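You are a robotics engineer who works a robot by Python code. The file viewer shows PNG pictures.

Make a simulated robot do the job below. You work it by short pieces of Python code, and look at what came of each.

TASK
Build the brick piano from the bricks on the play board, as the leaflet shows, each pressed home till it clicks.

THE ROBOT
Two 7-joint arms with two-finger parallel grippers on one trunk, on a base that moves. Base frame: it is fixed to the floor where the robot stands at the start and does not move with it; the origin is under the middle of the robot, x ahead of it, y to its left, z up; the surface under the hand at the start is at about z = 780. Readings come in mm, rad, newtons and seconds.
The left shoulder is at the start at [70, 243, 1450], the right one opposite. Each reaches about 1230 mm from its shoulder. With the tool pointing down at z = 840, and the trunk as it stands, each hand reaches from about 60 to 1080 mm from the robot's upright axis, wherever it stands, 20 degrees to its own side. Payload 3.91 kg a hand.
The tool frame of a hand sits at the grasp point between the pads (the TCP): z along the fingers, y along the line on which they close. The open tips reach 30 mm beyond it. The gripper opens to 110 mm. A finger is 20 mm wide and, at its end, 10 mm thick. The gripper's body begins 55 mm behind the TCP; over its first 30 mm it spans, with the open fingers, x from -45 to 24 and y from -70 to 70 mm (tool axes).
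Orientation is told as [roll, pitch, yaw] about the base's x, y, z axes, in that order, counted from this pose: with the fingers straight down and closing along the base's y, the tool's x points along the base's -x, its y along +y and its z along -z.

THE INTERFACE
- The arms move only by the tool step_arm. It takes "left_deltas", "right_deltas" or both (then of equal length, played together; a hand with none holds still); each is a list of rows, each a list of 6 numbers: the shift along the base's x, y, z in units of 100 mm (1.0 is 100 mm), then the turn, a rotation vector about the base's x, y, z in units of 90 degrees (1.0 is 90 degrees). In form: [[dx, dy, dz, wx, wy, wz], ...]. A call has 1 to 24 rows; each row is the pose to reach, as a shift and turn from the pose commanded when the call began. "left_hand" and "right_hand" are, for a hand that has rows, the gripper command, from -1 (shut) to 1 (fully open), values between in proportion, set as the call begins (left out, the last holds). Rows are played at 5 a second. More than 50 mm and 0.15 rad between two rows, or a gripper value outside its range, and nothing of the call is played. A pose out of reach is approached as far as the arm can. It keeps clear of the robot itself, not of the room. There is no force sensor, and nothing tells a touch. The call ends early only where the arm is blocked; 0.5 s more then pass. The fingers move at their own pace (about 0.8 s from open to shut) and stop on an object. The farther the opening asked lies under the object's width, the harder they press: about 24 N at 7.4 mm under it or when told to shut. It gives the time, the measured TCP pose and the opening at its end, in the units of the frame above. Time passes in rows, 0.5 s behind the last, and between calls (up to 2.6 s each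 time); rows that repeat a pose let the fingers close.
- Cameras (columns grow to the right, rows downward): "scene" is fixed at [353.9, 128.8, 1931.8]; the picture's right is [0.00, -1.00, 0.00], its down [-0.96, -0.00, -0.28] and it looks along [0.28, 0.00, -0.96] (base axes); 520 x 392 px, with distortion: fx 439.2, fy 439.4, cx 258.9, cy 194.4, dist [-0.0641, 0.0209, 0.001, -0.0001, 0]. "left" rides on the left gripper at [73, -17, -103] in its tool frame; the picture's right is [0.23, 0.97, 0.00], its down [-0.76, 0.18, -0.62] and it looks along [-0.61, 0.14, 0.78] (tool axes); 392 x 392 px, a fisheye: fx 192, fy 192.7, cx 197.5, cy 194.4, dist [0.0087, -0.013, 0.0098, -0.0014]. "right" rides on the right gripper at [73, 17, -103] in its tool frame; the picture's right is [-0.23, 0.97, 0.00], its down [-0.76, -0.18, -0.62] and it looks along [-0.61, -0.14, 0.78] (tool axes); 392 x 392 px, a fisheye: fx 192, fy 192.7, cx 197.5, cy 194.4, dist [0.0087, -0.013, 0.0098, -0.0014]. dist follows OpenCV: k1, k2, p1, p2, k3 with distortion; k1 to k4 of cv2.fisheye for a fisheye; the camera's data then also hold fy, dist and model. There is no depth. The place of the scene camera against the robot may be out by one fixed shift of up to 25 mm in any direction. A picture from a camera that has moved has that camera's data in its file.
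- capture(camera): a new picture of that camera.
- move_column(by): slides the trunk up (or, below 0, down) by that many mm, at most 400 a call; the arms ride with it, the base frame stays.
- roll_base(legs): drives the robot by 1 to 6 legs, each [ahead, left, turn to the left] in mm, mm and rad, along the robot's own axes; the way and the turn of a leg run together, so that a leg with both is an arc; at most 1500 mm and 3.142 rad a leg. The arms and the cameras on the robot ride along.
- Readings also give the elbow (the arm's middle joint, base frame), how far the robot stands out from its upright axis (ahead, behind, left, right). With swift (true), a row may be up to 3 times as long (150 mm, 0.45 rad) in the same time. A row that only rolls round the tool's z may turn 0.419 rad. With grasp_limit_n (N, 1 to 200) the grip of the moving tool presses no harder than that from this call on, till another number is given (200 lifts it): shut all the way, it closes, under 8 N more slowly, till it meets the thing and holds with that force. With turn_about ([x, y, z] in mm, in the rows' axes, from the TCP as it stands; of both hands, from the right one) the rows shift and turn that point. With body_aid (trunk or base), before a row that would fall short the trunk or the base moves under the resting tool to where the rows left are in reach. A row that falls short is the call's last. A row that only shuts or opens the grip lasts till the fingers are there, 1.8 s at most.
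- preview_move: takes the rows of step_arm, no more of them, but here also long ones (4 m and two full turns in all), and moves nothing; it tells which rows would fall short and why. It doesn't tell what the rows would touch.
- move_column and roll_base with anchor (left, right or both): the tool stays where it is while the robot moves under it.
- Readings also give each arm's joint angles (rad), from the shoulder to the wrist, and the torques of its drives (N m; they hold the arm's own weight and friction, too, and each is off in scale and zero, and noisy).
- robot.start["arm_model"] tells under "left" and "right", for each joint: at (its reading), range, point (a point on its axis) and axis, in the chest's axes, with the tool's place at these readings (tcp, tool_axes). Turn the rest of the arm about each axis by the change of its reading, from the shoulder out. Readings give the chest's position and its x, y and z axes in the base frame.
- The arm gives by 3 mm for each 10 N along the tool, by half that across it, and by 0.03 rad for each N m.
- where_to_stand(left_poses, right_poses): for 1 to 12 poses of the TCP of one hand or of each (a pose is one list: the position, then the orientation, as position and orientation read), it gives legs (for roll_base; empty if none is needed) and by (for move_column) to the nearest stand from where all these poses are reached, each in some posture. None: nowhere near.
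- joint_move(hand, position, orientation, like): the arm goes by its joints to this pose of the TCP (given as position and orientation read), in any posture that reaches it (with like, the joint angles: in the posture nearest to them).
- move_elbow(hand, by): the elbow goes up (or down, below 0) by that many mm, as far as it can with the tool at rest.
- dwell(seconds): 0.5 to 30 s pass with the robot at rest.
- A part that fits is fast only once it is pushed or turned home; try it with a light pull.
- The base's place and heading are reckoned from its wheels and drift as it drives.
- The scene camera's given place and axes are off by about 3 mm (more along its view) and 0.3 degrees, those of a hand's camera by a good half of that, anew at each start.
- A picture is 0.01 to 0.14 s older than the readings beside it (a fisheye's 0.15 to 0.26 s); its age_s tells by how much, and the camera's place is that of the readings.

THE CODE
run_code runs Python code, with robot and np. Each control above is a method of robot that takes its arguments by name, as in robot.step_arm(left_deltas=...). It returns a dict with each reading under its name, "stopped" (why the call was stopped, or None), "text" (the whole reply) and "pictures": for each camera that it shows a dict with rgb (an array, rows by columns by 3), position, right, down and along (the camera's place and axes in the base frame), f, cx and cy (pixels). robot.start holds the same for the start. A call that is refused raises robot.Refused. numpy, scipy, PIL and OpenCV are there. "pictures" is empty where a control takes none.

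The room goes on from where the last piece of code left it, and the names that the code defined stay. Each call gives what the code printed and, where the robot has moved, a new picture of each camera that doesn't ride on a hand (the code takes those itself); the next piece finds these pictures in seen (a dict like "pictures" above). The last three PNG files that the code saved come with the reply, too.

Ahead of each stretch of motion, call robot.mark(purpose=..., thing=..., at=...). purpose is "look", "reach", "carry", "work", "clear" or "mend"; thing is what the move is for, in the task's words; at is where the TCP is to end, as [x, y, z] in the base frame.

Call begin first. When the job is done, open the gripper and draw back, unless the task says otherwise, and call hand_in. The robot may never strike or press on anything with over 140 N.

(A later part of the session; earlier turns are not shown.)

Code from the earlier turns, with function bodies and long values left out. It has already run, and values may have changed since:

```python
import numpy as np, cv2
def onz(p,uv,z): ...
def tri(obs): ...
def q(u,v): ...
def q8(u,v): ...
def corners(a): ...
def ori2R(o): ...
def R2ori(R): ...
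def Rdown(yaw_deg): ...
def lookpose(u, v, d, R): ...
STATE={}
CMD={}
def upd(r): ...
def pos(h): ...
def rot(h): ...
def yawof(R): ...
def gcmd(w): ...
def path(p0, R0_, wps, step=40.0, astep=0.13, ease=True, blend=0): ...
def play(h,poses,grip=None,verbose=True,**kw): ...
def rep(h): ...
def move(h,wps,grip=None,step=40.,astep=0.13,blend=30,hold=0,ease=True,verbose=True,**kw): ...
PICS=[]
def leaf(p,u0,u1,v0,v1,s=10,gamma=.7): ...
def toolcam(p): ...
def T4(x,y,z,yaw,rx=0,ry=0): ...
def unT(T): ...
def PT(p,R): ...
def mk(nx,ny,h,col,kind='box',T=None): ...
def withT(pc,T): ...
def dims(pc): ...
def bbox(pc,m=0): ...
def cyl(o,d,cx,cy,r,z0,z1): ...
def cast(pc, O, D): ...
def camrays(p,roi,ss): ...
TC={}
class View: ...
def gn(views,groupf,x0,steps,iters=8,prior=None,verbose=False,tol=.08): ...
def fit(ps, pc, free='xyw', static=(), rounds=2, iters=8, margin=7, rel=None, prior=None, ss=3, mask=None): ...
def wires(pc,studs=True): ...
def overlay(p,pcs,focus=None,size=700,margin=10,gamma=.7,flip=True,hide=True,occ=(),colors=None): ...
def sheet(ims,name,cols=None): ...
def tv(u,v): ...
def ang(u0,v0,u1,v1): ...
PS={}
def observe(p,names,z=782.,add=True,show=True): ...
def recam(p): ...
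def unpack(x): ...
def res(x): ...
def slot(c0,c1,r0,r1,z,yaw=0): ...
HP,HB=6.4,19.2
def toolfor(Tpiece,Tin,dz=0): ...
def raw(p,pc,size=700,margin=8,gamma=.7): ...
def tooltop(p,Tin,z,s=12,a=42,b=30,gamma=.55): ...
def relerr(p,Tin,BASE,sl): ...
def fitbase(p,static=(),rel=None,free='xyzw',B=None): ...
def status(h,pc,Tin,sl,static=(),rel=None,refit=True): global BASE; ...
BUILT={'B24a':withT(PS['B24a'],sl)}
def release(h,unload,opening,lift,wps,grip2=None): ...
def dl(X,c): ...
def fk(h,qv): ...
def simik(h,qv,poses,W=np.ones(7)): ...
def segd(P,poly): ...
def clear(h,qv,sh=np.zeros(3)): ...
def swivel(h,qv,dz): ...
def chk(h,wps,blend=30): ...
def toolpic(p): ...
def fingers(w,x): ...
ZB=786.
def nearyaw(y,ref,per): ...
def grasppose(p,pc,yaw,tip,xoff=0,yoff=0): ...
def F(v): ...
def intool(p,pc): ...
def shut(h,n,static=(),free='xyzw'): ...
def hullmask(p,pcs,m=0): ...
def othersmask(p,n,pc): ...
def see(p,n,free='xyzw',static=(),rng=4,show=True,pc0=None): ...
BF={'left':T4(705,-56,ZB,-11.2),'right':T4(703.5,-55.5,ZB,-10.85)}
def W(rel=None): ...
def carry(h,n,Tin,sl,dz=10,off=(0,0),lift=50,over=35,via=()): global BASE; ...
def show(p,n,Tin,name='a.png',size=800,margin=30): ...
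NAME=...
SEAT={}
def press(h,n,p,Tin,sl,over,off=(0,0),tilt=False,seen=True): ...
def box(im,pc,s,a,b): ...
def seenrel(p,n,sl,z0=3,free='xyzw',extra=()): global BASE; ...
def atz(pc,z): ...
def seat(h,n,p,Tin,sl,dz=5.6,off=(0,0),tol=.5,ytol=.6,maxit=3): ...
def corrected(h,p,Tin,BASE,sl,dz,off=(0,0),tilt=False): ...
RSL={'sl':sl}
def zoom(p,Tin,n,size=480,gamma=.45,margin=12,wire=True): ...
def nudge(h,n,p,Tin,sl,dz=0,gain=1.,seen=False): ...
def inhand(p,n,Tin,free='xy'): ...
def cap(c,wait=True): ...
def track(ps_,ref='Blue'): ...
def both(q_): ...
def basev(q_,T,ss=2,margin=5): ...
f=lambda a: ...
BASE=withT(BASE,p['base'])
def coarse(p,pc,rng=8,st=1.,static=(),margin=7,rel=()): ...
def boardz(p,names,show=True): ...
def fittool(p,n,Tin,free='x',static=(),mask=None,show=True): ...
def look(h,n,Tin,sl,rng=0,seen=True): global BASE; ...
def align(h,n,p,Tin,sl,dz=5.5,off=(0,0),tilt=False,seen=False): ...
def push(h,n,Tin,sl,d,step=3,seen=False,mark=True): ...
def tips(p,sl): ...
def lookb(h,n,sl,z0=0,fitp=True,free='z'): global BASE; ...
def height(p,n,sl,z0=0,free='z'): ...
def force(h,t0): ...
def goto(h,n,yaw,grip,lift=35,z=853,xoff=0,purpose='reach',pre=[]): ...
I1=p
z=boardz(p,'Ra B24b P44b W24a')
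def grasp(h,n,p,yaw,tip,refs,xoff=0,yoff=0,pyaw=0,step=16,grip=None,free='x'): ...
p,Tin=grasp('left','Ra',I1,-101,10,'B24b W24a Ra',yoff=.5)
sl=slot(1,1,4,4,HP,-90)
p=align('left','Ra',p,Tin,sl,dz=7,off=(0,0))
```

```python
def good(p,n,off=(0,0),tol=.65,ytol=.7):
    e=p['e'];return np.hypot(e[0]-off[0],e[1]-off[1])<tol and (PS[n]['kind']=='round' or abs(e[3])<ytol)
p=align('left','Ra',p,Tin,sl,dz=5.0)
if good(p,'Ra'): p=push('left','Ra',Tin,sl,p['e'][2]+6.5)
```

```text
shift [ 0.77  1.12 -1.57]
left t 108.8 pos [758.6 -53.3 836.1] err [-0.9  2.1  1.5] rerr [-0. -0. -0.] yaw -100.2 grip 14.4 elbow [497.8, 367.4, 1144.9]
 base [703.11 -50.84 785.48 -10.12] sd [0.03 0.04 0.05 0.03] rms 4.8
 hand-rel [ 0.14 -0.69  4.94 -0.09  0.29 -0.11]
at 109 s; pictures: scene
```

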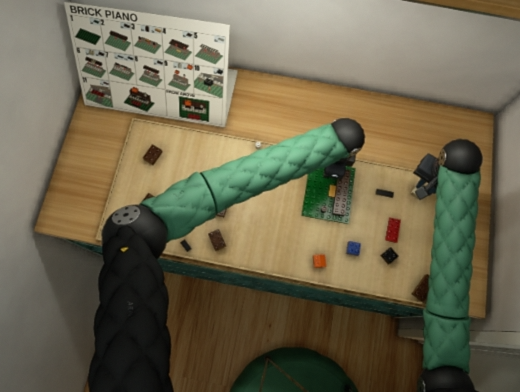

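```python
def press(h,n,p,Tin,sl,over,off=(0,0),gain=1.,seen=False):
    e=p['e'];o=(e[0]+(off[0]-e[0])*gain,e[1]+(off[1]-e[1])*gain)
    pt,Rt=corrected(h,p,Tin,withT(BASE,p['base']),sl,0,o);SEAT[h]=pt.copy()
    z0=CMD[h][0][2]-pt[2];t0=np.array(STATE[h+'_joint torques'])
    zs=[z0-.2,min(z0-1,3.8)]+list(np.linspace(3.8,-over,int(np.ceil((3.8+over)/3.5))+1)[1:])
    robot.mark(purpose='work',thing=NAME[n],at=F(pt))
    play(h,[(pt+[0,0,z],Rt) for z in zs]);force(h,t0)
    return look(h,n,Tin,sl,seen=seen)
p=press('left','Ra',p,Tin,sl,6)
```

```text
left t 110.5 pos [759.2 -55.8 831.8] err [-1.  -0.5  8.1] rerr [-0. -0. -0.] yaw -100.2 grip 14.4 elbow [500.0, 364.0, 1143.0]
 F about 19 N
 base [703.05 -52.57 786.54 -10.14] sd [0.03 0.04 0.05 0.03] rms 4.6
 hand-rel [ 0.69  0.02 -0.52 -0.07  0.17 -0.  ]
at 111 s; pictures: scene
```

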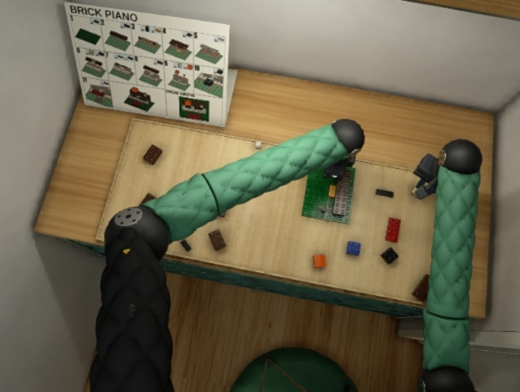

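```python
BUILT['Ra']=withT(PS['Ra'],sl);BF['left']=atz(BASE,ZB)['T'];RSL['sl']=None
def letgo(h,n,unload,opening,lift=30):
    robot.mark(purpose='clear',thing=NAME[n],at=F(CMD[h][0]+[0,0,unload+lift]))
    if unload: move(h,[(CMD[h][0]+[0,0,unload],None)],step=15,verbose=False)
    p0,R=CMD[h]
    play(h,[(p0,R),(p0+[0,0,1],R),(p0+[0,0,8],R),(p0+[0,0,lift*.7],R),(p0+[0,0,lift],R)],grip=opening)
letgo('left','Ra',5,23,32)
x=unT(PS['P44b']['T'])
p=goto('left','P44b',x[3]-90,78,lift=0);J1=p
z=boardz(p,'P44b B24b');PS['P44b']=see(p,'P44b');PS['P44b']=see(p,'P44b','xyw',rng=0,pc0=atz(PS['P44b'],z))
sheet([overlay(p,[PS['P44b']],size=500,margin=15)],'a.png')
```

```text
left t 113.4 pos [757.9 -58.6 862.6] err [-2.3 -3.3  1.9] rerr [ 0. -0.  0.] yaw -100.2 grip 23.1 elbow [503.6, 368.7, 1153.0]
 clearance 146 elbow [ 413.  530. 1143.] q [ 0.82  0.63 -1.28  1.59  0.97 -1.41 -0.04]
left t 116.2 pos [731.5 156.8 854.8] err [-1.9 -1.5  1.8] rerr [ 0.   -0.   -0.01] yaw -55.1 grip 78.3 elbow [412.7, 538.6, 1147.5]
 board z [786.8 787.3] 786.97 tip est 38.23
  P44b [731.95 156.56 786.75  35.69] d [-1.43 -1.72 -0.75  0.54] sd [0.07 0.07 0.16 0.08] rms 8.4
  P44b [731.88 156.65 786.97  35.73] d [-0.07  0.09  0.21  0.03] sd [0.04 0.04 0.   0.08] rms 8.4
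at 117 s; pictures: scene, a.png
```

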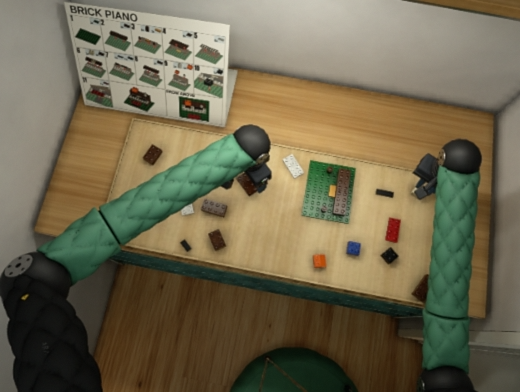

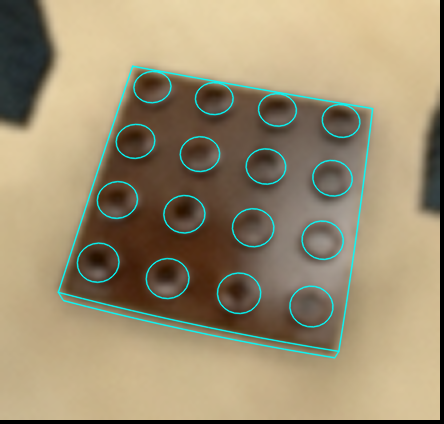

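```python
x=unT(PS['P44b']['T'])
p,Tin=grasp('left','P44b',J1,x[3]-90,2.3,'P44b B24b',free='xw');J2=p
```

```text
left t 117.8 pos [733.2 156.2 819.4] err [-0.6 -2.1  2.3] rerr [-0. -0. -0.] yaw -54.1 grip 78.3 elbow [404.3, 524.4, 1133.1]
left t 119.0 pos [731.9 158.2 820.4] err [-1.9 -0.1  3.3] rerr [-0.   -0.01 -0.  ] yaw -54.1 grip 62.7 elbow [403.9, 525.8, 1135.1]
 board z [787.6 792.8] 789.38 tip est 0.92
 in tool [   0.98    0.     30.92 -179.56] sd [0.04 0.   0.   0.07] rms 6.6
 in tool [   0.88   -0.15   31.05 -179.47] sd [0.09 0.04 0.12 0.08] rms 6.5
at 120 s; pictures: scene, a.png
```

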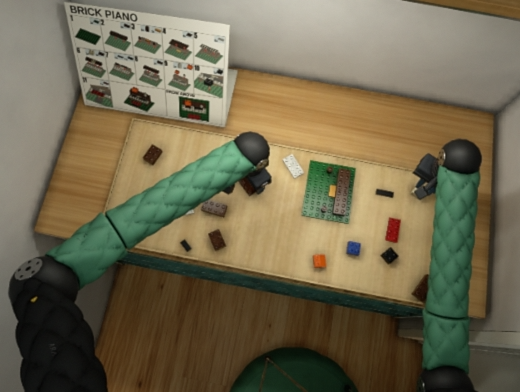

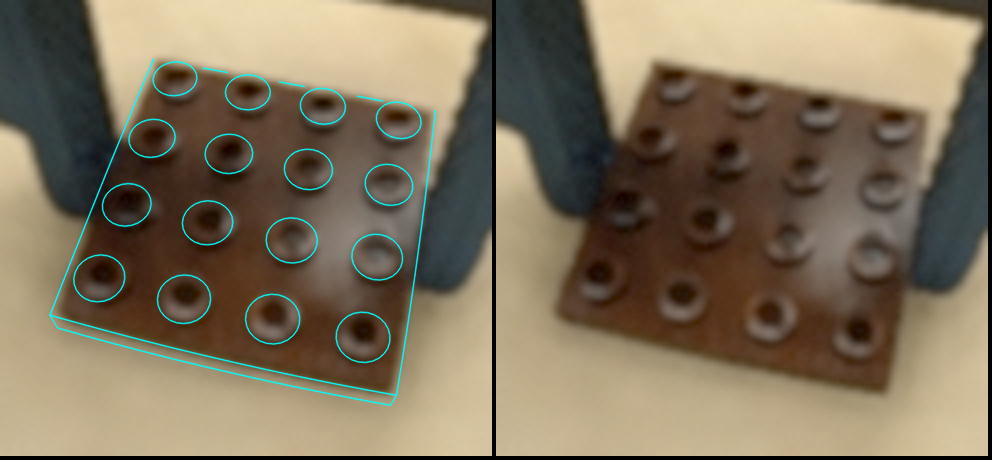

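```python
def multistart(p,n,Tin,free='xzw',dzs=(-2,-1,0,1,2),static=(),mask=None):
    res=[];pc=PS[n];o=TC[p['cam']]['position']
    v=View(p,[withT(pc,p['TT']@Tin)],static,margin=9,mask=mask)
    for dz in dzs:
      for k in(0,.5):
        T=Tin.copy();T[2,3]+=dz;T[0,3]-=dz*k
        T=fittool(p,n,T,free,static,mask,show=False);v.wt[:]=1
        for i in range(3):v.colors([withT(pc,p['TT']@T)])
        res.append((v.cost,T))
    res.sort(key=lambda a:a[0]);u=[]
    for c,T in res:
        if not any(np.linalg.norm(T[:3,3]-b[:3,3])<.3 for b in u): u.append(T);print('  cost %.3f'%c,unT(T)[:4])
    return res[0][1]
Tin=multistart(J2,'P44b',Tin,dzs=(0,1.5,3),mask=othersmask(J2,'P44b',withT(PS['P44b'],J2['TT']@Tin)))
sheet([zoom(J2,Tin,'P44b',gamma=.6,size=600)],'a.png')
```

```text
cost 0.250 [  -0.36    0.     32.52 -179.53]
  cost 0.250 [  -0.14    0.     32.24 -179.49]
  cost 0.251 [   0.16    0.     31.89 -179.49]
at 120 s; pictures: a.png
```

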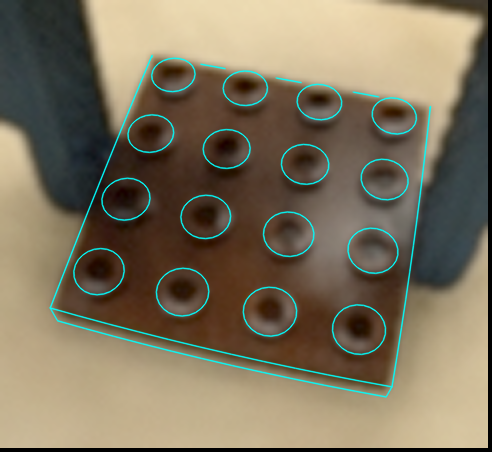

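```python
Tin[0,3],Tin[2,3]=-.25,32.4
sl=slot(1,4,1,4,HP+HB)
p=carry('left','P44b',Tin,sl,dz=11,off=(1,1),lift=45,over=22)
p=align('left','P44b',p,Tin,sl,dz=7,seen=True)
show(p,'P44b',Tin,size=800,margin=50)
```

```text
clearance 151 elbow [ 452.  340. 1078.] q [ 0.77  0.25 -1.2   1.42  0.8  -1.56  0.86]
left t 122.4 pos [730.9 -75.1 857. ] err [-1.5 -1.9  2. ] rerr [ 0.01 -0.   -0.  ] yaw -9.9 grip 62.7 elbow [454.0, 344.6, 1081.2]
 base [704.11 -51.86 787.28 -10.16] sd [0.03 0.03 0.06 0.03] rms 7.0
 hand-rel [-1.22 -2.09 11.72 -0.22  0.06  0.29]
 seen-rel [-0.74 -1.91 10.6  -0.32] sd [0.17 0.08 0.22 0.12] rms 6.2
 shift [ 1.57  1.84 -4.72]
left t 123.5 pos [732.1 -75.9 852.1] err [-1.9 -4.5  1.8] rerr [ 0.01 -0.    0.  ] yaw -9.4 grip 62.7 elbow [452.1, 343.7, 1078.6]
 base [703.66 -53.93 786.89 -10.11] sd [0.02 0.03 0.05 0.03] rms 7.6
 hand-rel [ 0.11 -0.41  7.31  0.3   0.17  0.35]
 seen-rel [ 0.45 -0.33  6.51  0.1 ] sd [0.15 0.07 0.19 0.1 ] rms 6.5
at 124 s; pictures: scene, a.png
```

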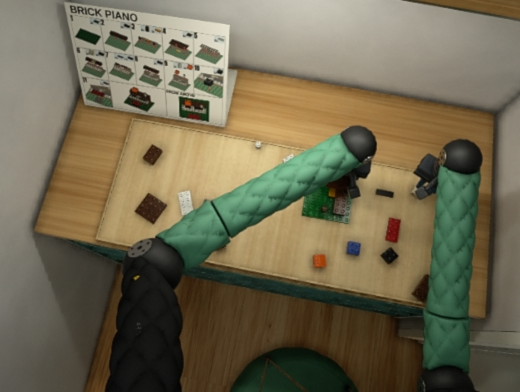

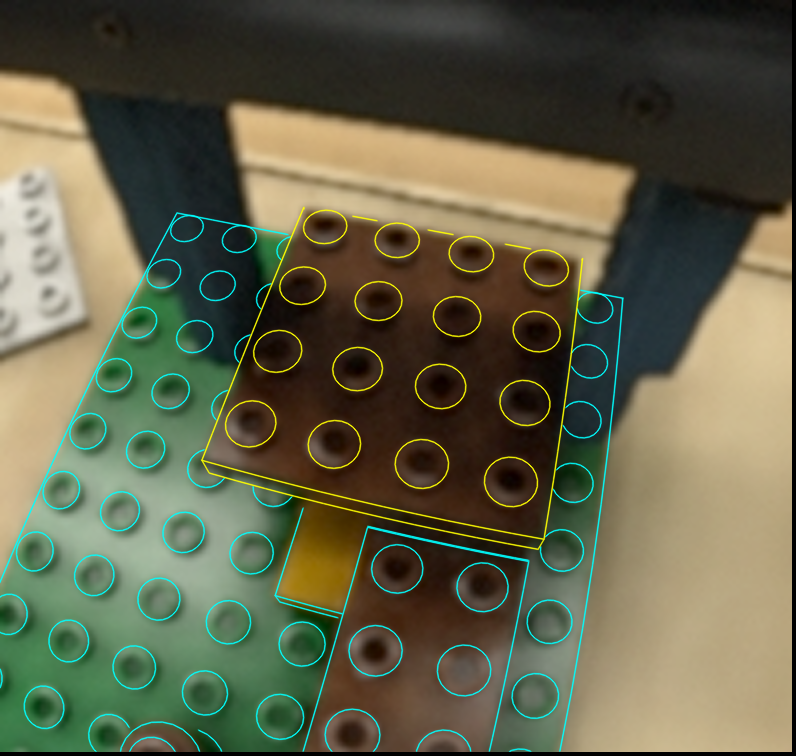

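```python
def press(h,n,p,Tin,sl,over,off=(0,0),gain=1.,seen=False):
    e=p['e'];o=(e[0]+(off[0]-e[0])*gain,e[1]+(off[1]-e[1])*gain)
    pt,Rt=corrected(h,p,Tin,withT(BASE,p['base']),sl,0,o);SEAT[h]=pt.copy()
    z0=CMD[h][0][2]-pt[2];t0=np.array(STATE[h+'_joint torques'])
    zs=[max(z0-1.5,min(z0-.2,5.)),min(z0-1,3.8)]+list(np.linspace(3.8,-over,int(np.ceil((3.8+over)/3.5))+1)[1:])
    robot.mark(purpose='work',thing=NAME[n],at=F(pt))
    play(h,[(pt+[0,0,z],Rt) for z in zs]);force(h,t0)
    return look(h,n,Tin,sl,seen=seen)
p=press('left','P44b',p,Tin,sl,6,off=(-.15,0),seen=True)
```

```text
left t 125.2 pos [733.6 -73.2 848.3] err [-0.2 -2.3 11.3] rerr [ 0. -0. -0.] yaw -10.0 grip 62.7 elbow [452.5, 343.5, 1077.5]
 F about 23 N
 base [705.84 -51.79 787.01 -10.3 ] sd [0.03 0.03 0.05 0.03] rms 6.8
 hand-rel [-0.47 -0.05  3.19 -0.14 -0.17  0.29]
 seen-rel [-0.06  0.04  2.36 -0.3 ] sd [0.18 0.09 0.23 0.11] rms 4.1
at 126 s; pictures: scene
```

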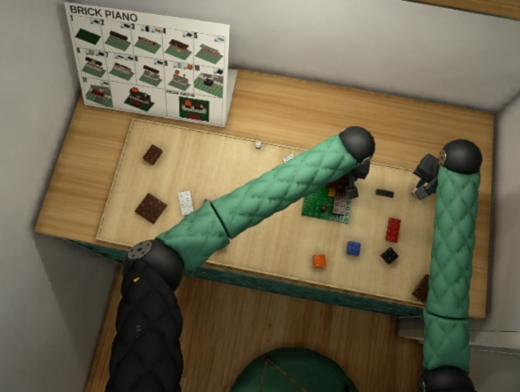

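```python
p=push('left','P44b',Tin,sl,6,seen=True,mark=False)
height(p,'P44b',sl,1,'zt')
```

```text
left t 126.6 pos [732.8 -73.2 845. ] err [-1.  -2.3 14. ] rerr [ 0. -0. -0.] yaw -9.9 grip 62.7 elbow [450.6, 343.2, 1075.4]
 dF about 10 N
 base [704.94 -51.69 787.02 -10.16] sd [0.02 0.03 0.05 0.03] rms 7.3
 hand-rel [-0.46 -0.13 -0.02 -0.16  0.    0.23]
 seen-rel [-0.1  -0.15 -0.01  0.13] sd [0.18 0.09 0.23 0.1 ] rms 4.6
   P44b seen [-0.    0.   -0.52  0.   -0.31 -0.92] sd [0.   0.   0.09 0.   0.14 0.23] rms 4.6
at 127 s; pictures: scene
```

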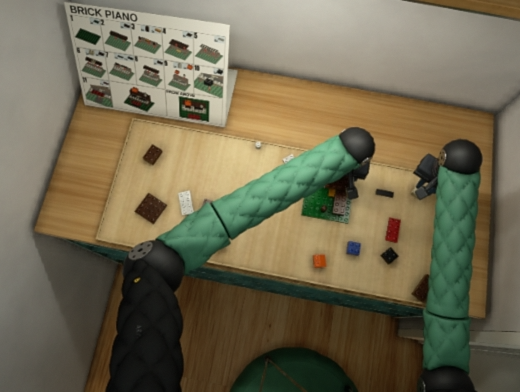

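```python
p=push('left','P44b',Tin,sl,3,seen=True,mark=False)
height(p,'P44b',sl,0,'zt')
```

```text
left t 127.8 pos [734.1 -74.1 844.3] err [ 0.3 -3.2 16.3] rerr [ 0.01 -0.   -0.  ] yaw -10.0 grip 63.3 elbow [448.9, 341.7, 1077.1]
 dF about 5 N
 base [706.06 -52.45 787.51 -10.22] sd [0.02 0.03 0.05 0.02] rms 7.6
 hand-rel [-0.25 -0.09 -1.31 -0.22  0.17  0.4 ]
 seen-rel [-0.2  -0.17  0.26  0.36] sd [0.16 0.08 0.2  0.1 ] rms 4.6
   P44b seen [ 0.   -0.   -0.41  0.   -0.54 -0.81] sd [0.   0.   0.09 0.   0.14 0.22] rms 4.6
at 128 s; pictures: scene
```

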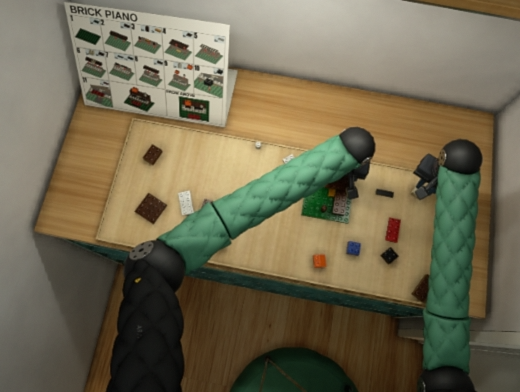

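```python
BUILT['P44b']=withT(PS['P44b'],sl);BF['left']=atz(BASE,ZB)['T']
x=unT(PS['P44a']['T']);print(x)
pt=np.array([x[0],x[1],853]);Rt=Rdown(x[3])
wps=[(CMD['left'][0]+[0,0,45],None),(pt+[0,0,15],Rt),(pt,Rt)]
c=chk('left',wps+[(pt-[0,0,36],Rt)])
if c>20:
    robot.mark(purpose='clear',thing=NAME['P44b'],at=F(pt))
    release('left',13,78,28,wps[1:])
    p=K1=cap('left');print(STATE['stands out'])
    PS['P44a']=see(p,'P44a',rng=6);see(p,'W24a')
    sheet([overlay(p,[PS['P44a']],size=500,margin=15)],'a.png')
```

```text
[657.83 427.81 786.   -33.07   0.     0.  ]
 clearance 15 elbow [ 268.  679. 1197.] q [ 0.62  1.   -1.14  1.66  1.04 -1.22  0.06]
at 128 s; pictures: none, as the robot has not moved
```

```python
letgo('left','P44b',13,78,32)
robot.mark(purpose='reach',thing=NAME['P44a'],at=F(pt))
r=robot.move_elbow(hand='left',by=-45);upd(r);print(r['stopped'],STATE['left_elbow'])
p=cap('left');BASE=fitbase(p,[],list(BUILT.values()));p['base']=BASE['T'].copy()
for n in('P44b','Rb','Y','B24c'):height(p,n,BUILT[n]['T'])
wps=[(pt+[0,0,15],Rt),(pt,Rt)]
c=chk('left',wps+[(pt-[0,0,36],Rt)])
if c>30:
    move('left',wps)
    p=K1=cap('left');print(STATE['stands out'])
    PS['P44a']=see(p,'P44a',rng=6);see(p,'W24a')
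    sheet([overlay(p,[PS['P44a']],size=500,margin=15)],'a.png')
```

```text
left t 130.7 pos [732.8 -71.6 875.2] err [-1.  -0.7  2.2] rerr [ 0.01  0.   -0.  ] yaw -9.9 grip 77.9 elbow [457.7, 349.2, 1085.2]
None [424.3, 329.4, 1049.2]
 base [705.   -51.34 786.53 -10.23   0.     0.  ] rms 7.4
   P44b seen [-0.   -0.   -0.13  0.  ] sd [0.   0.   0.07 0.  ] rms 5.5
   Rb seen [0.   0.   1.29 0.  ] sd [0.   0.   0.87 0.  ] rms 6.0
   Y seen [0.   0.   0.61 0.  ] sd [0.   0.   0.78 0.  ] rms 5.6
   B24c seen [0.   0.   5.07 0.  ] sd [0.   0.   0.48 0.  ] rms 5.8
 clearance 32 elbow [ 243.  665. 1158.] q [ 0.47  0.95 -0.93  1.66  0.97 -1.31  0.01]
left t 136.2 pos [655.4 425.7 853.1] err [-2.4 -2.1  0.1] rerr [-0. -0.  0.] yaw -33.1 grip 77.9 elbow [236.4, 678.2, 1174.5]
[753.0, 270.0, 779.0, 357.0]
  P44a [654.61 428.67 788.19 -32.68] d [-3.22  0.86  2.19  0.39] sd [0.07 0.04 0.15 0.07] rms 7.4
  W24a [669.33 333.83 786.81  12.84] d [-1.47  0.4   1.86  0.22] sd [0.12 0.18 0.26 0.12] rms 8.4
at 137 s; pictures: scene, a.png
```

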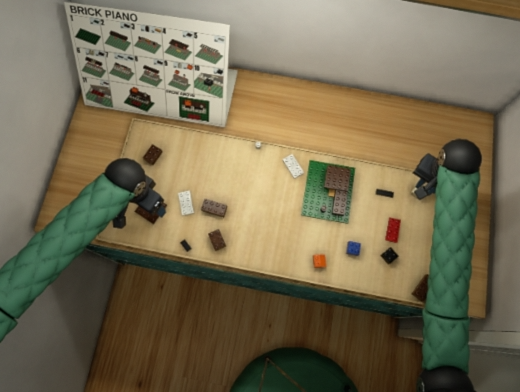

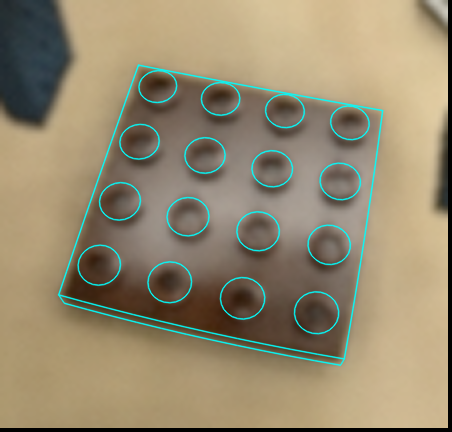

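```python
pq=[q_ for q_ in PICS if 'base' in q_][-1];B_=withT(BASE,pq['base'])
height(pq,'B24c',BUILT['B24c']['T'],0,'xyzw');height(pq,'Rb',BUILT['Rb']['T'],0,'xy')
ws=[withT(r,B_['T']@r['T']) for r in BUILT.values()]
sheet([overlay(pq,[B_]+ws,ws,size=700,margin=10),overlay(pq,[],ws,size=700,margin=10)],'b.png')
x=unT(PS['P44a']['T'])
p,Tin=grasp('left','P44a',K1,x[3],2.6,'P44a',free='xw');K2=p
```

```text
B24c seen [ 0.19  0.14  5.27 -0.26] sd [0.11 0.1  0.5  0.27] rms 5.7
   Rb seen [0.01 0.35 0.   0.  ] sd [0.2  0.19 0.   0.  ] rms 6.0
left t 138.0 pos [655.9 429.5 822.8] err [-1.1 -1.5  2.1] rerr [-0.   -0.   -0.01] yaw -33.1 grip 77.9 elbow [236.0, 671.4, 1159.1]
left t 138.9 pos [655.7 429.  823.3] err [-1.3 -2.   2.6] rerr [-0. -0. -0.] yaw -32.7 grip 62.8 elbow [236.0, 671.4, 1159.1]
 board z [788.6] 788.59 tip est 4.71
 in tool [  0.65   0.    34.71 179.66] sd [0.04 0.   0.   0.08] rms 6.5
 in tool [  0.6    0.23  34.78 179.58] sd [0.1  0.05 0.15 0.09] rms 6.5
at 139 s; pictures: scene, b.png, a.png
```

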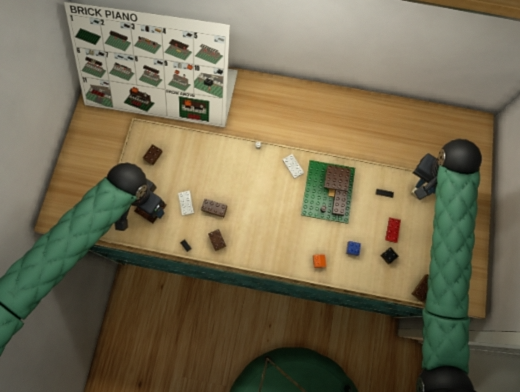

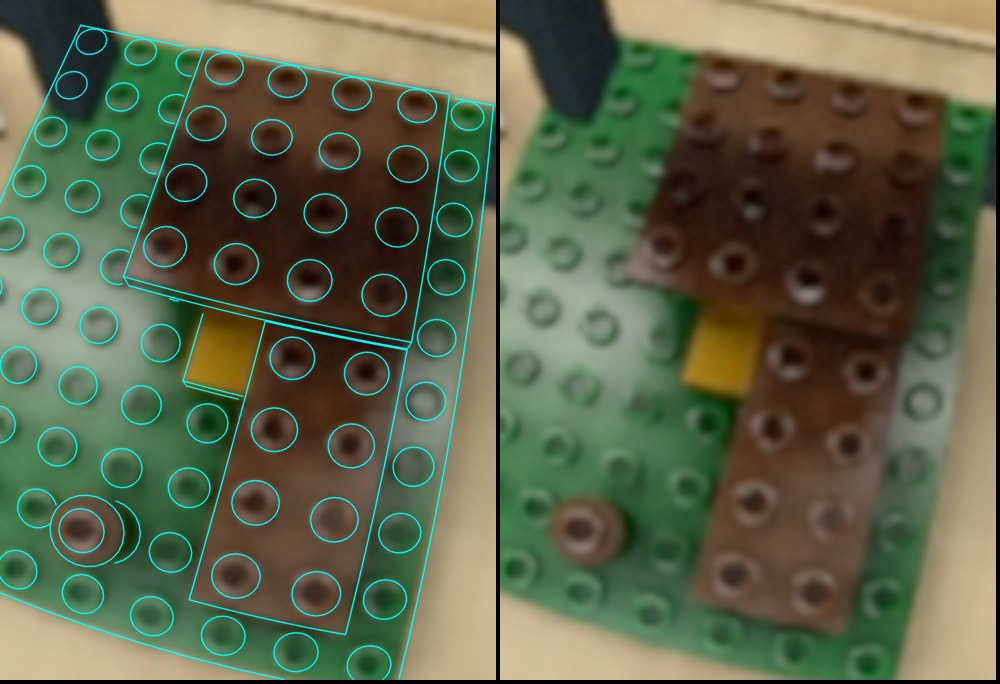

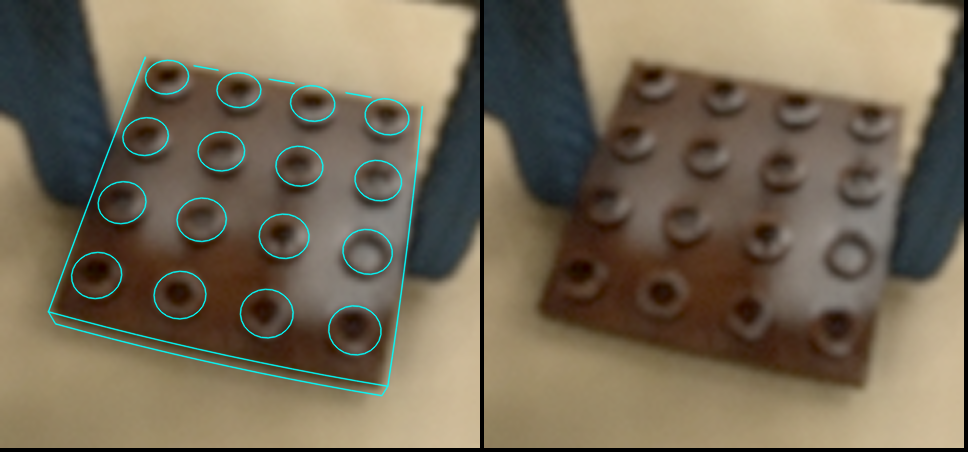

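```python
Tin=multistart(K2,'P44a',Tin,dzs=(-1.5,0,1.5),mask=othersmask(K2,'P44a',withT(PS['P44a'],K2['TT']@Tin)))
sl=slot(5,8,1,4,HP+HB)
p=carry('left','P44a',Tin,sl,dz=12,off=(-4,1),lift=50,over=22)
show(p,'P44a',Tin,size=800,margin=40)
```

```text
cost 0.258 [  0.81   0.    34.48 179.63]
 clearance 35 elbow [ 386.  351. 1023.] q [ 0.6   0.26 -1.05  1.59  0.65 -1.68  0.83]
left t 143.5 pos [668.2 -62.7 861.6] err [-0.5 -1.8  3.5] rerr [ 0. -0. -0.] yaw -10.7 grip 62.8 elbow [384.7, 353.5, 1022.4]
 base [704.79 -50.68 787.58  -9.85] sd [0.05 0.05 0.1  0.04] rms 7.5
 hand-rel [-2.92 -1.87 13.94 -0.44  0.4   0.17]
 seen-rel [-3.4  -1.99 13.31 -0.85] sd [0.22 0.11 0.38 0.21] rms 4.8
at 144 s; pictures: scene, a.png
```

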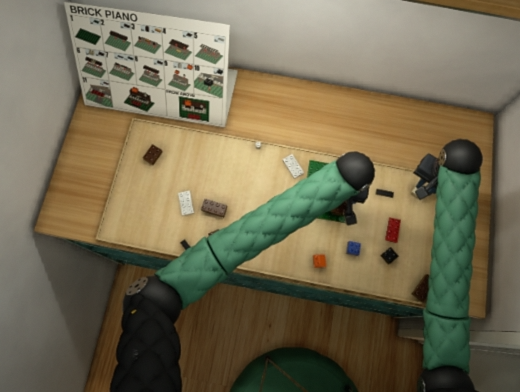

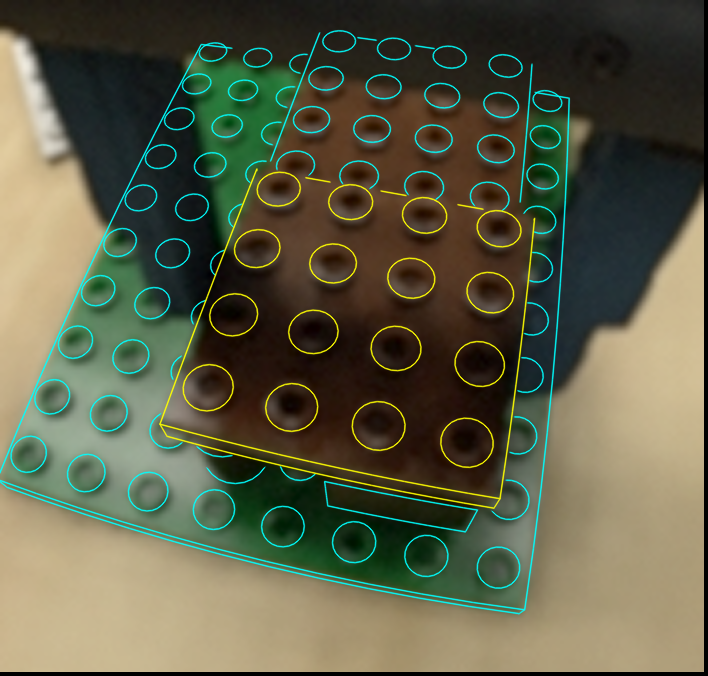

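```python
p=align('left','P44a',p,Tin,sl,dz=6.2,off=(-.6,0),seen=True)
```

```text
shift [ 2.61  1.45 -7.74]
left t 144.7 pos [671.8 -62.  853.5] err [ 0.5 -2.6  3.2] rerr [ 0.01 -0.    0.  ] yaw -10.1 grip 62.8 elbow [385.1, 352.3, 1022.4]
 base [706.1  -51.89 786.75 -10.  ] sd [0.05 0.05 0.09 0.03] rms 8.5
 hand-rel [-1.03  0.3   6.88  0.23  0.57  0.17]
 seen-rel [-1.04  0.22  5.75 -0.09] sd [0.21 0.1  0.37 0.2 ] rms 5.6
at 145 s; pictures: scene
```

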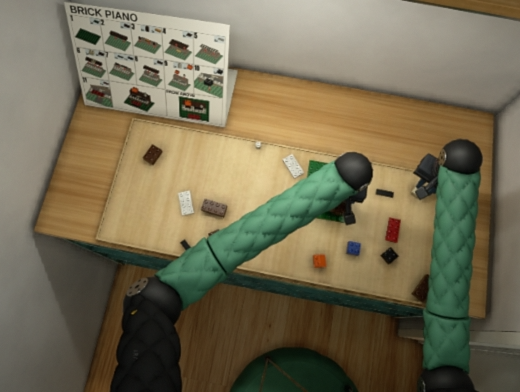

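```python
p=press('left','P44a',p,Tin,sl,5,off=(0,0),seen=True)
if p['e'][2]<3.6 and np.hypot(*p['e'][:2])<.9:
    p=push('left','P44a',Tin,sl,8.5,seen=True,mark=False);height(p,'P44a',sl,0,'zt')
```

```text
left t 146.5 pos [672.4 -61.5 849.9] err [ 0.1 -1.6 11.4] rerr [ 0. -0.  0.] yaw -10.3 grip 62.8 elbow [383.8, 356.1, 1022.3]
 F about 26 N
 base [707.03 -51.3  786.92 -10.39] sd [0.05 0.05 0.08 0.03] rms 8.1
 hand-rel [-0.88 -0.13  2.9   0.5   0.23  0.06]
 seen-rel [-0.28 -0.05  1.98  0.32] sd [0.25 0.12 0.44 0.24] rms 5.5
left t 148.2 pos [672.3 -62.5 843.8] err [ 0.  -2.6 13.8] rerr [-0.  0.  0.] yaw -10.3 grip 63.0 elbow [382.0, 350.9, 1020.1]
 dF about 10 N
 base [706.43 -52.21 786.97 -10.2 ] sd [0.04 0.05 0.08 0.03] rms 7.9
 hand-rel [-0.62 -0.24 -3.24  0.25  0.06  0.23]
 seen-rel [ 0.17 -0.04 -0.6  -0.01] sd [0.23 0.12 0.41 0.23] rms 5.1
   P44a seen [ 0.    0.   -0.37 -0.   -0.83  0.16] sd [0.   0.   0.18 0.   0.43 0.4 ] rms 5.1
at 149 s; pictures: scene
```

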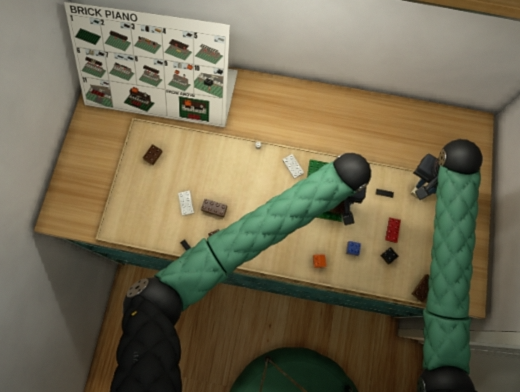

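```python
BUILT['P44a']=withT(PS['P44a'],sl);BF['left']=atz(BASE,ZB)['T']
letgo('left','P44a',10,76,30)
p=cap('left');BASE=fitbase(p,[],list(BUILT.values()));p['base']=BASE['T'].copy()
for n in('P44b','P44a'):height(p,n,BUILT[n]['T'])
PS['W24b']=withT(PS['W24b'],T4(778,42,ZB,30))
p=goto('left','W24b',30,36,lift=0,z=850);M1=p
PS['W24b']=see(p,'W24b',rng=4)
BASE=fitbase(p,[],list(BUILT.values()));p['base']=BASE['T'].copy()
for n in('P44b','P44a','Ra','Rb'):height(p,n,BUILT[n]['T'])
sheet([overlay(p,[PS['W24b'],BASE]+W(),size=900,margin=5)],'a.png')
```

```text
left t 151.2 pos [671.1 -61.5 871.8] err [-1.2 -1.6  1.8] rerr [ 0. -0.  0.] yaw -10.3 grip 75.8 elbow [390.8, 356.4, 1025.1]
 base [704.33 -51.05 785.9  -10.35   0.     0.  ] rms 6.4
   P44b seen [ 0.   -0.   -0.95 -0.  ] sd [0.   0.   0.13 0.  ] rms 3.7
   P44a seen [ 0.    0.   -0.06 -0.  ] sd [0.   0.   0.19 0.  ] rms 5.3
 clearance 318 elbow [ 389.  357. 1026.] q [ 0.6   0.26 -0.83  1.41  0.6  -1.66  1.25]
left t 153.4 pos [777.   41.7 850.3] err [-1.  -0.3  0.3] rerr [ 0.  0. -0.] yaw 30.0 grip 35.8 elbow [385.7, 362.2, 1026.1]
  W24b [774.72  42.65 786.51  29.59] d [-3.28  0.65  0.51 -0.41] sd [0.06 0.07 0.19 0.1 ] rms 8.1
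 base [703.41 -49.8  785.76 -10.5    0.     0.  ] rms 7.4
   P44b seen [ 0.    0.   -0.54 -0.  ] sd [0.   0.   0.06 0.  ] rms 7.9
   P44a seen [-0.    0.   -2.12 -0.  ] sd [0.   0.   0.22 0.  ] rms 5.2
   Ra seen [-0.    0.   -3.32  0.  ] sd [0.   0.   2.51 0.  ] rms 6.3
   Rb seen [ 0.  0.  0. -0.] sd [ 0.  0. 50.  0.] rms 2.8
at 154 s; pictures: scene, a.png
```

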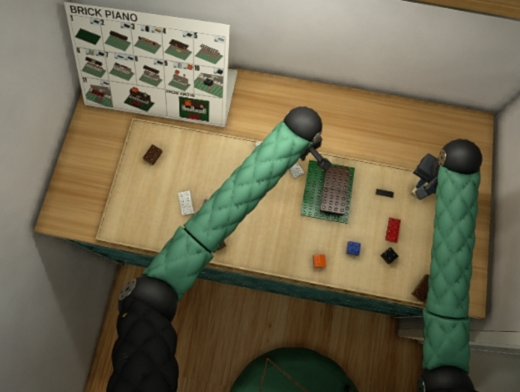

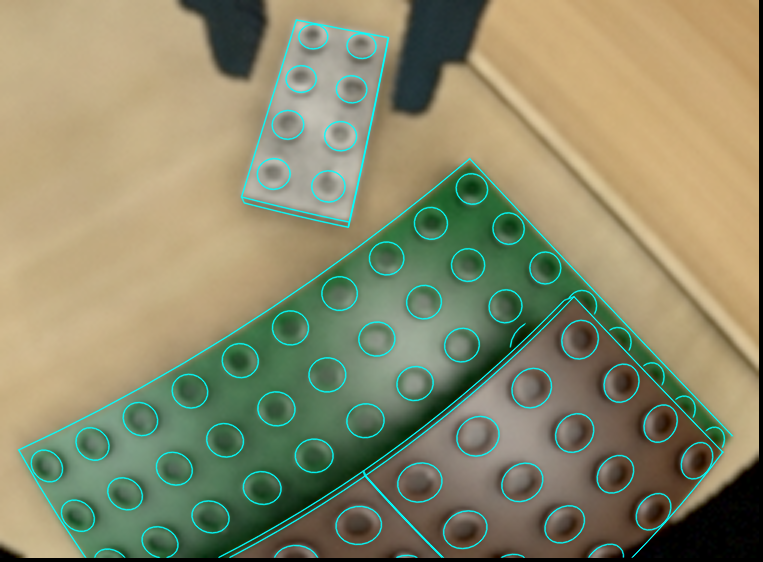

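```python
def lower(h,n,p,yaw,tip,xoff=0,yoff=0,grip=None,zref=None):
    pt,Rt=grasppose(p,PS[n],yaw,tip,xoff,yoff)
    robot.mark(purpose='reach',thing=NAME[n],at=F(pt))
    dz=CMD[h][0][2]-pt[2]
    move(h,[(pt+[0,0,min(dz*.7,26)],Rt),(pt,Rt)],step=14,blend=6,grip=grip)
    p=cap(h);PS[n]=see(p,n,rng=2);print(' in tool',unT(intool(p,PS[n]))[:4]);return p
PS['W24b']=see(M1,'W24b','xyw',rng=0,pc0=atz(PS['W24b'],786.1));x=unT(PS['W24b']['T'])
p=lower('left','W24b',M1,x[3],8.3);M2=p
BASE=fitbase(p,[],list(BUILT.values()));print('tip est by base',p['TT'][2,3]-30-BASE['T'][2,3])
sheet([overlay(p,[PS['W24b']],size=500,margin=15)],'a.png')
```

```text
W24b [774.84  42.77 786.1   29.68] d [ 0.12  0.13 -0.41  0.09] sd [0.04 0.04 0.   0.1 ] rms 8.2
left t 154.7 pos [773.6  42.8 827.4] err [-2.4 -0.2  3.3] rerr [0.01 0.   0.  ] yaw 29.9 grip 35.8 elbow [376.6, 359.0, 1019.3]
  W24b [775.12  43.35 786.41  29.78] d [0.28 0.57 0.31 0.1 ] sd [0.06 0.06 0.16 0.09] rms 8.8
 in tool [  -1.68   -0.58   40.99 -179.93]
 base [703.54 -49.41 786.11 -10.52   0.     0.  ] rms 8.0
tip est by base 11.285737768125614
at 155 s; pictures: scene, a.png
```

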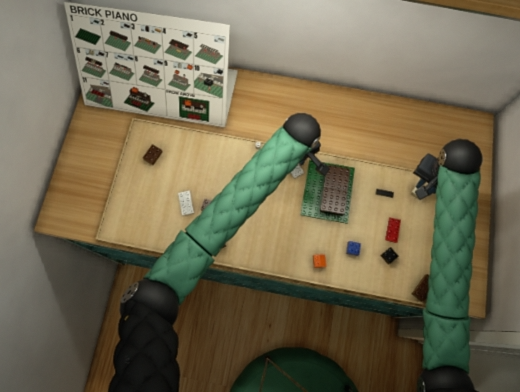

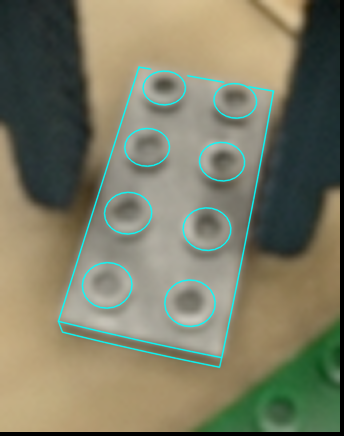

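```python
def studgrip(h,n,p,tip=7.7):
    x=unT(PS[n]['T']);yaw=nearyaw(x[3],yawof(CMD[h][1]),180)
    pt,Rt=grasppose(p,PS[n],yaw,tip)
    move(h,[(pt,Rt)],step=3,ease=False,grip=30)
    p=cap(h);PS[n]=see(p,n,rng=0);e=unT(intool(p,PS[n]));print(' in tool',e[:4])
    if abs(e[0])>1.2 or e[2]>39.2: return p,None
    move(h,[(pt,Rt)],grip=0)
    p=cap(h);Tin=intool(p,PS[n]);Tin[:3,3]=[e[0],0,e[2]]
    m=othersmask(p,n,withT(PS[n],p['TT']@Tin))
    Tin=fittool(p,n,Tin,'xyzw',mask=m)
    sheet([zoom(p,Tin,n,gamma=.9,size=500),zoom(p,Tin,n,gamma=.9,size=500,wire=False)],'a.png')
    return p,Tin
p,Tin=studgrip('left','W24b',M2);M3=p
```

```text
left t 155.9 pos [778.   42.4 825.3] err [ 0.3 -1.1  4.5] rerr [0.   0.   0.01] yaw 30.0 grip 29.8 elbow [380.7, 354.9, 1021.5]
  W24b [777.81  41.79 787.28  29.55] d [ 2.69 -1.56  0.87 -0.24] sd [0.06 0.07 0.18 0.1 ] rms 9.3
 in tool [   0.42   -0.51   38.02 -179.75]
left t 157.2 pos [778.1  42.3 825.4] err [ 0.4 -1.2  4.6] rerr [0. 0. 0.] yaw 29.8 grip 24.6 elbow [380.7, 354.9, 1021.5]
 in tool [   0.43   -0.04   37.95 -179.45] sd [0.07 0.05 0.17 0.1 ] rms 9.4
at 158 s; pictures: scene, a.png
```

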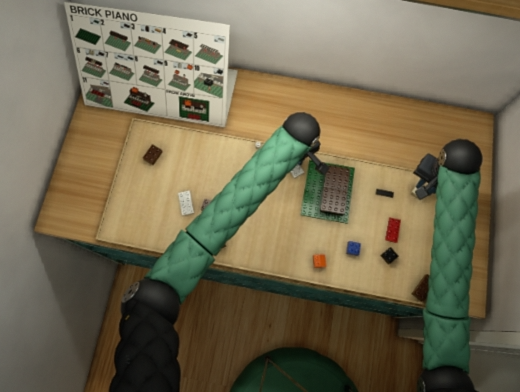

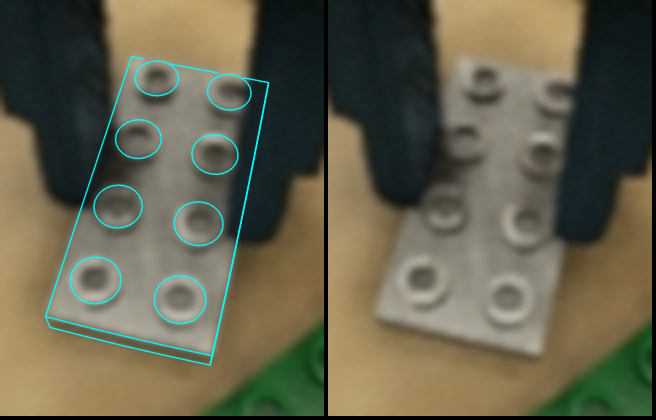

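```python
sl=slot(1,4,3,4,2*HP+HB);BF['left']=atz(BASE,ZB)['T']
p=carry('left','W24b',Tin,sl,dz=10,off=(1,1),lift=56,over=16)
p=align('left','W24b',p,Tin,sl,dz=6.3,seen=True)
show(p,'W24b',Tin,size=700,margin=40)
```

```text
clearance 319 elbow [ 419.  332. 1044.] q [ 0.67  0.23 -1.02  1.45  0.68 -1.65  0.75]
left t 159.9 pos [735.6 -56.7 866.5] err [-1.1 -2.1  0.5] rerr [ 0. -0.  0.] yaw -9.9 grip 24.6 elbow [419.2, 338.9, 1045.7]
 base [705.23 -49.56 786.26 -10.46] sd [0.03 0.02 0.05 0.02] rms 8.0
 hand-rel [-1.15 -1.44 10.18  0.05  0.06 -0.4 ]
 seen-rel [-1.93 -1.43 11.58  0.14] sd [0.09 0.04 0.17 0.1 ] rms 12.8
 shift [ 1.39  1.2  -3.88]
left t 161.0 pos [736.8 -54.6 862.8] err [-1.3 -1.2  0.7] rerr [ 0. -0.  0.] yaw -9.9 grip 24.6 elbow [414.3, 335.7, 1045.9]
 base [704.89 -49.29 785.73 -10.49] sd [0.03 0.02 0.05 0.02] rms 7.5
 hand-rel [-0.09  0.74  7.12  0.08  0.06 -0.4 ]
 seen-rel [-0.83  0.78  8.61  0.26] sd [0.08 0.04 0.16 0.1 ] rms 12.1
at 162 s; pictures: scene, a.png
```

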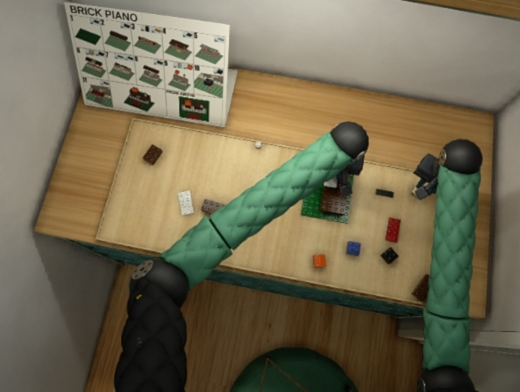

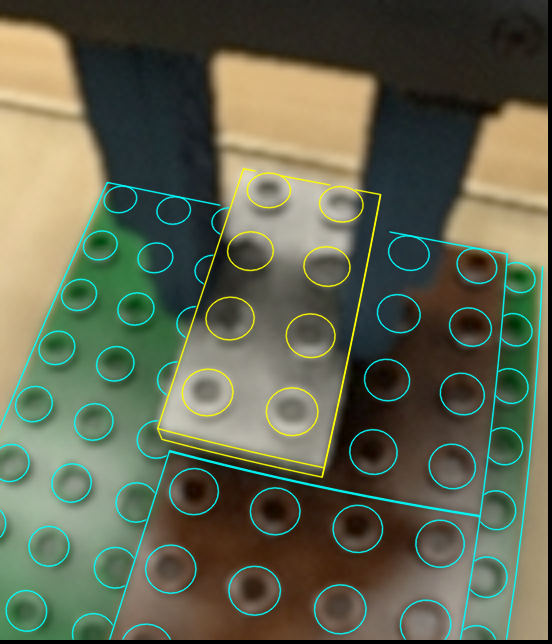

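```python
p=align('left','W24b',p,Tin,sl,dz=5.0,off=(.2,0))
if good(p,'W24b',(.2,0)):
    p=press('left','W24b',p,Tin,sl,5,off=(.2,0),gain=.7,seen=True)
    if p['e'][2]<3.4 and np.hypot(*p['e'][:2])<1:
        p=push('left','W24b',Tin,sl,9.5,seen=True,mark=False);height(p,'W24b',sl,0,'zt')
```

```text
shift [ 0.15 -0.78 -2.12]
left t 162.0 pos [737.2 -54.7 861.6] err [-1.1 -0.5  1.6] rerr [ 0. -0.  0.] yaw -10.1 grip 24.6 elbow [417.7, 337.1, 1046.2]
 base [705.28 -49.03 786.21 -10.48] sd [0.03 0.02 0.05 0.02] rms 7.4
 hand-rel [-0.02  0.15  5.53 -0.45  0.   -0.34]
left t 163.7 pos [736.5 -54.1 861.3] err [-1.9  0.2 11.9] rerr [-0.01 -0.   -0.  ] yaw -9.8 grip 24.6 elbow [418.8, 337.1, 1044.3]
 F about 26 N
 base [704.59 -49.37 787.38 -10.42] sd [0.03 0.03 0.06 0.03] rms 6.7
 hand-rel [ 0.04  0.93  3.76  0.07 -0.51 -0.46]
 seen-rel [-0.41  0.98  4.63  0.13] sd [0.1  0.05 0.21 0.12] rms 10.4
at 164 s; pictures: scene
```

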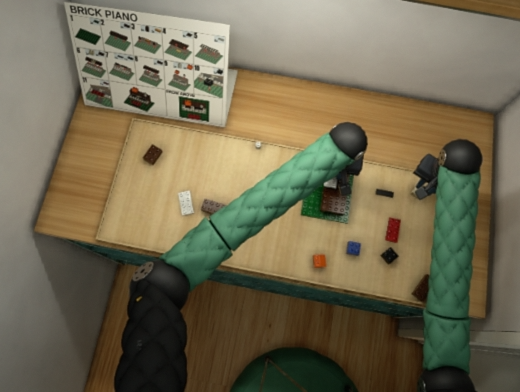

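```python
robot.mark(purpose='mend',thing=NAME['W24b'],at=F(SEAT['left']))
c0=CMD['left'][0].copy();R=CMD['left'][1];d=p['base'][:3,:3]@[.1,-.9,0]
play('left',[(SEAT['left']+[0,0,1],R),(SEAT['left']+[0,0,6],R),(SEAT['left']+d+[0,0,6.5],R)])
p=look('left','W24b',Tin,sl)
```

```text
left t 165.2 pos [736.5 -55.8 862.4] err [-1.8 -0.6  1.5] rerr [ 0.   -0.01 -0.  ] yaw -9.9 grip 24.6 elbow [416.1, 335.6, 1046.2]
 base [705.02 -49.49 786.34 -10.47] sd [0.03 0.02 0.05 0.02] rms 7.5
 hand-rel [ 0.12 -0.32  5.9   0.06  0.12 -0.46]
 seen-rel [-0.6  -0.33  7.59  0.26] sd [0.08 0.04 0.17 0.1 ] rms 12.1
at 166 s; pictures: scene
```

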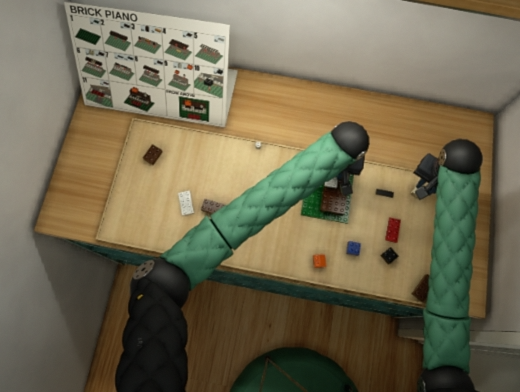

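```python
p=push('left','W24b',Tin,sl,10.5,step=2.5,seen=True)
```

```text
left t 166.9 pos [737.4 -56.6 859.5] err [-0.9 -1.4  9.1] rerr [ 0. -0. -0.] yaw -9.9 grip 24.6 elbow [415.1, 335.9, 1043.8]
 dF about 19 N
 base [705.65 -50.96 786.95 -10.26] sd [0.03 0.03 0.05 0.02] rms 6.9
 hand-rel [-0.07  0.14  2.59 -0.15  0.   -0.4 ]
 seen-rel [-0.5   0.18  3.5  -0.05] sd [0.11 0.05 0.21 0.11] rms 10.6
at 167 s; pictures: scene
```

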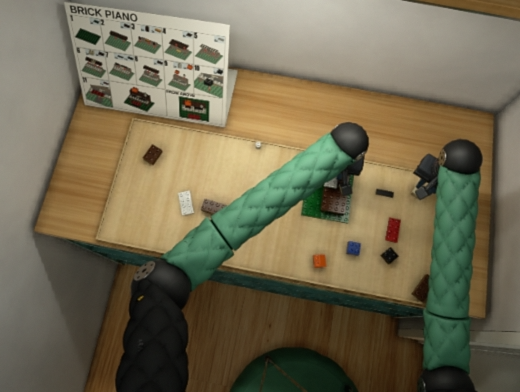

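```python
p=push('left','W24b',Tin,sl,11,seen=True,mark=False);height(p,'W24b',sl,0,'zt');height(p,'P44b',BUILT['P44b']['T'],0,'z')
```

```text
left t 168.5 pos [737.9 -56.4 856.5] err [-0.4 -1.2 17.1] rerr [ 0. -0. -0.] yaw -9.9 grip 24.6 elbow [417.5, 330.3, 1047.1]
 dF about 19 N
 base [706.25 -50.71 786.87 -10.22] sd [0.03 0.02 0.05 0.02] rms 6.8
 hand-rel [-0.05 -0.03 -0.33 -0.19  0.   -0.4 ]
 seen-rel [-0.5   0.04  0.56 -0.04] sd [0.09 0.05 0.2  0.11] rms 9.9
   W24b seen [ 0.    0.    0.03  0.   -1.02 -1.27] sd [0.   0.   0.1  0.   0.27 0.2 ] rms 10.1
   P44b seen [-0.    0.    1.03  0.  ] sd [0.   0.   0.13 0.  ] rms 12.4
at 169 s; pictures: scene
```

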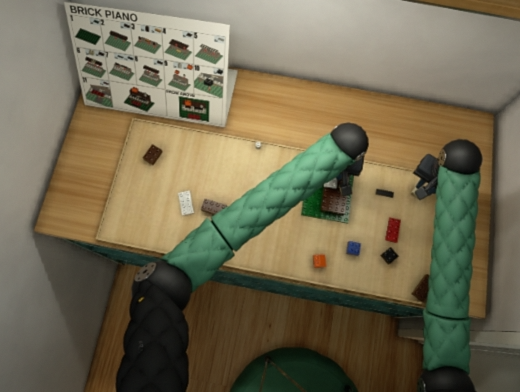

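```python
p=push('left','W24b',Tin,sl,4,mark=False)
```

```text
left t 169.6 pos [738.1 -56.5 856.4] err [-0.2 -1.3 21. ] rerr [-0.  0. -0.] yaw -9.7 grip 24.6 elbow [417.1, 330.3, 1043.2]
 dF about 10 N
 base [706.21 -50.93 786.86 -10.08] sd [0.03 0.02 0.05 0.02] rms 7.3
 hand-rel [ 0.04  0.03 -0.52 -0.21 -0.17 -0.23]
at 170 s; pictures: scene
```

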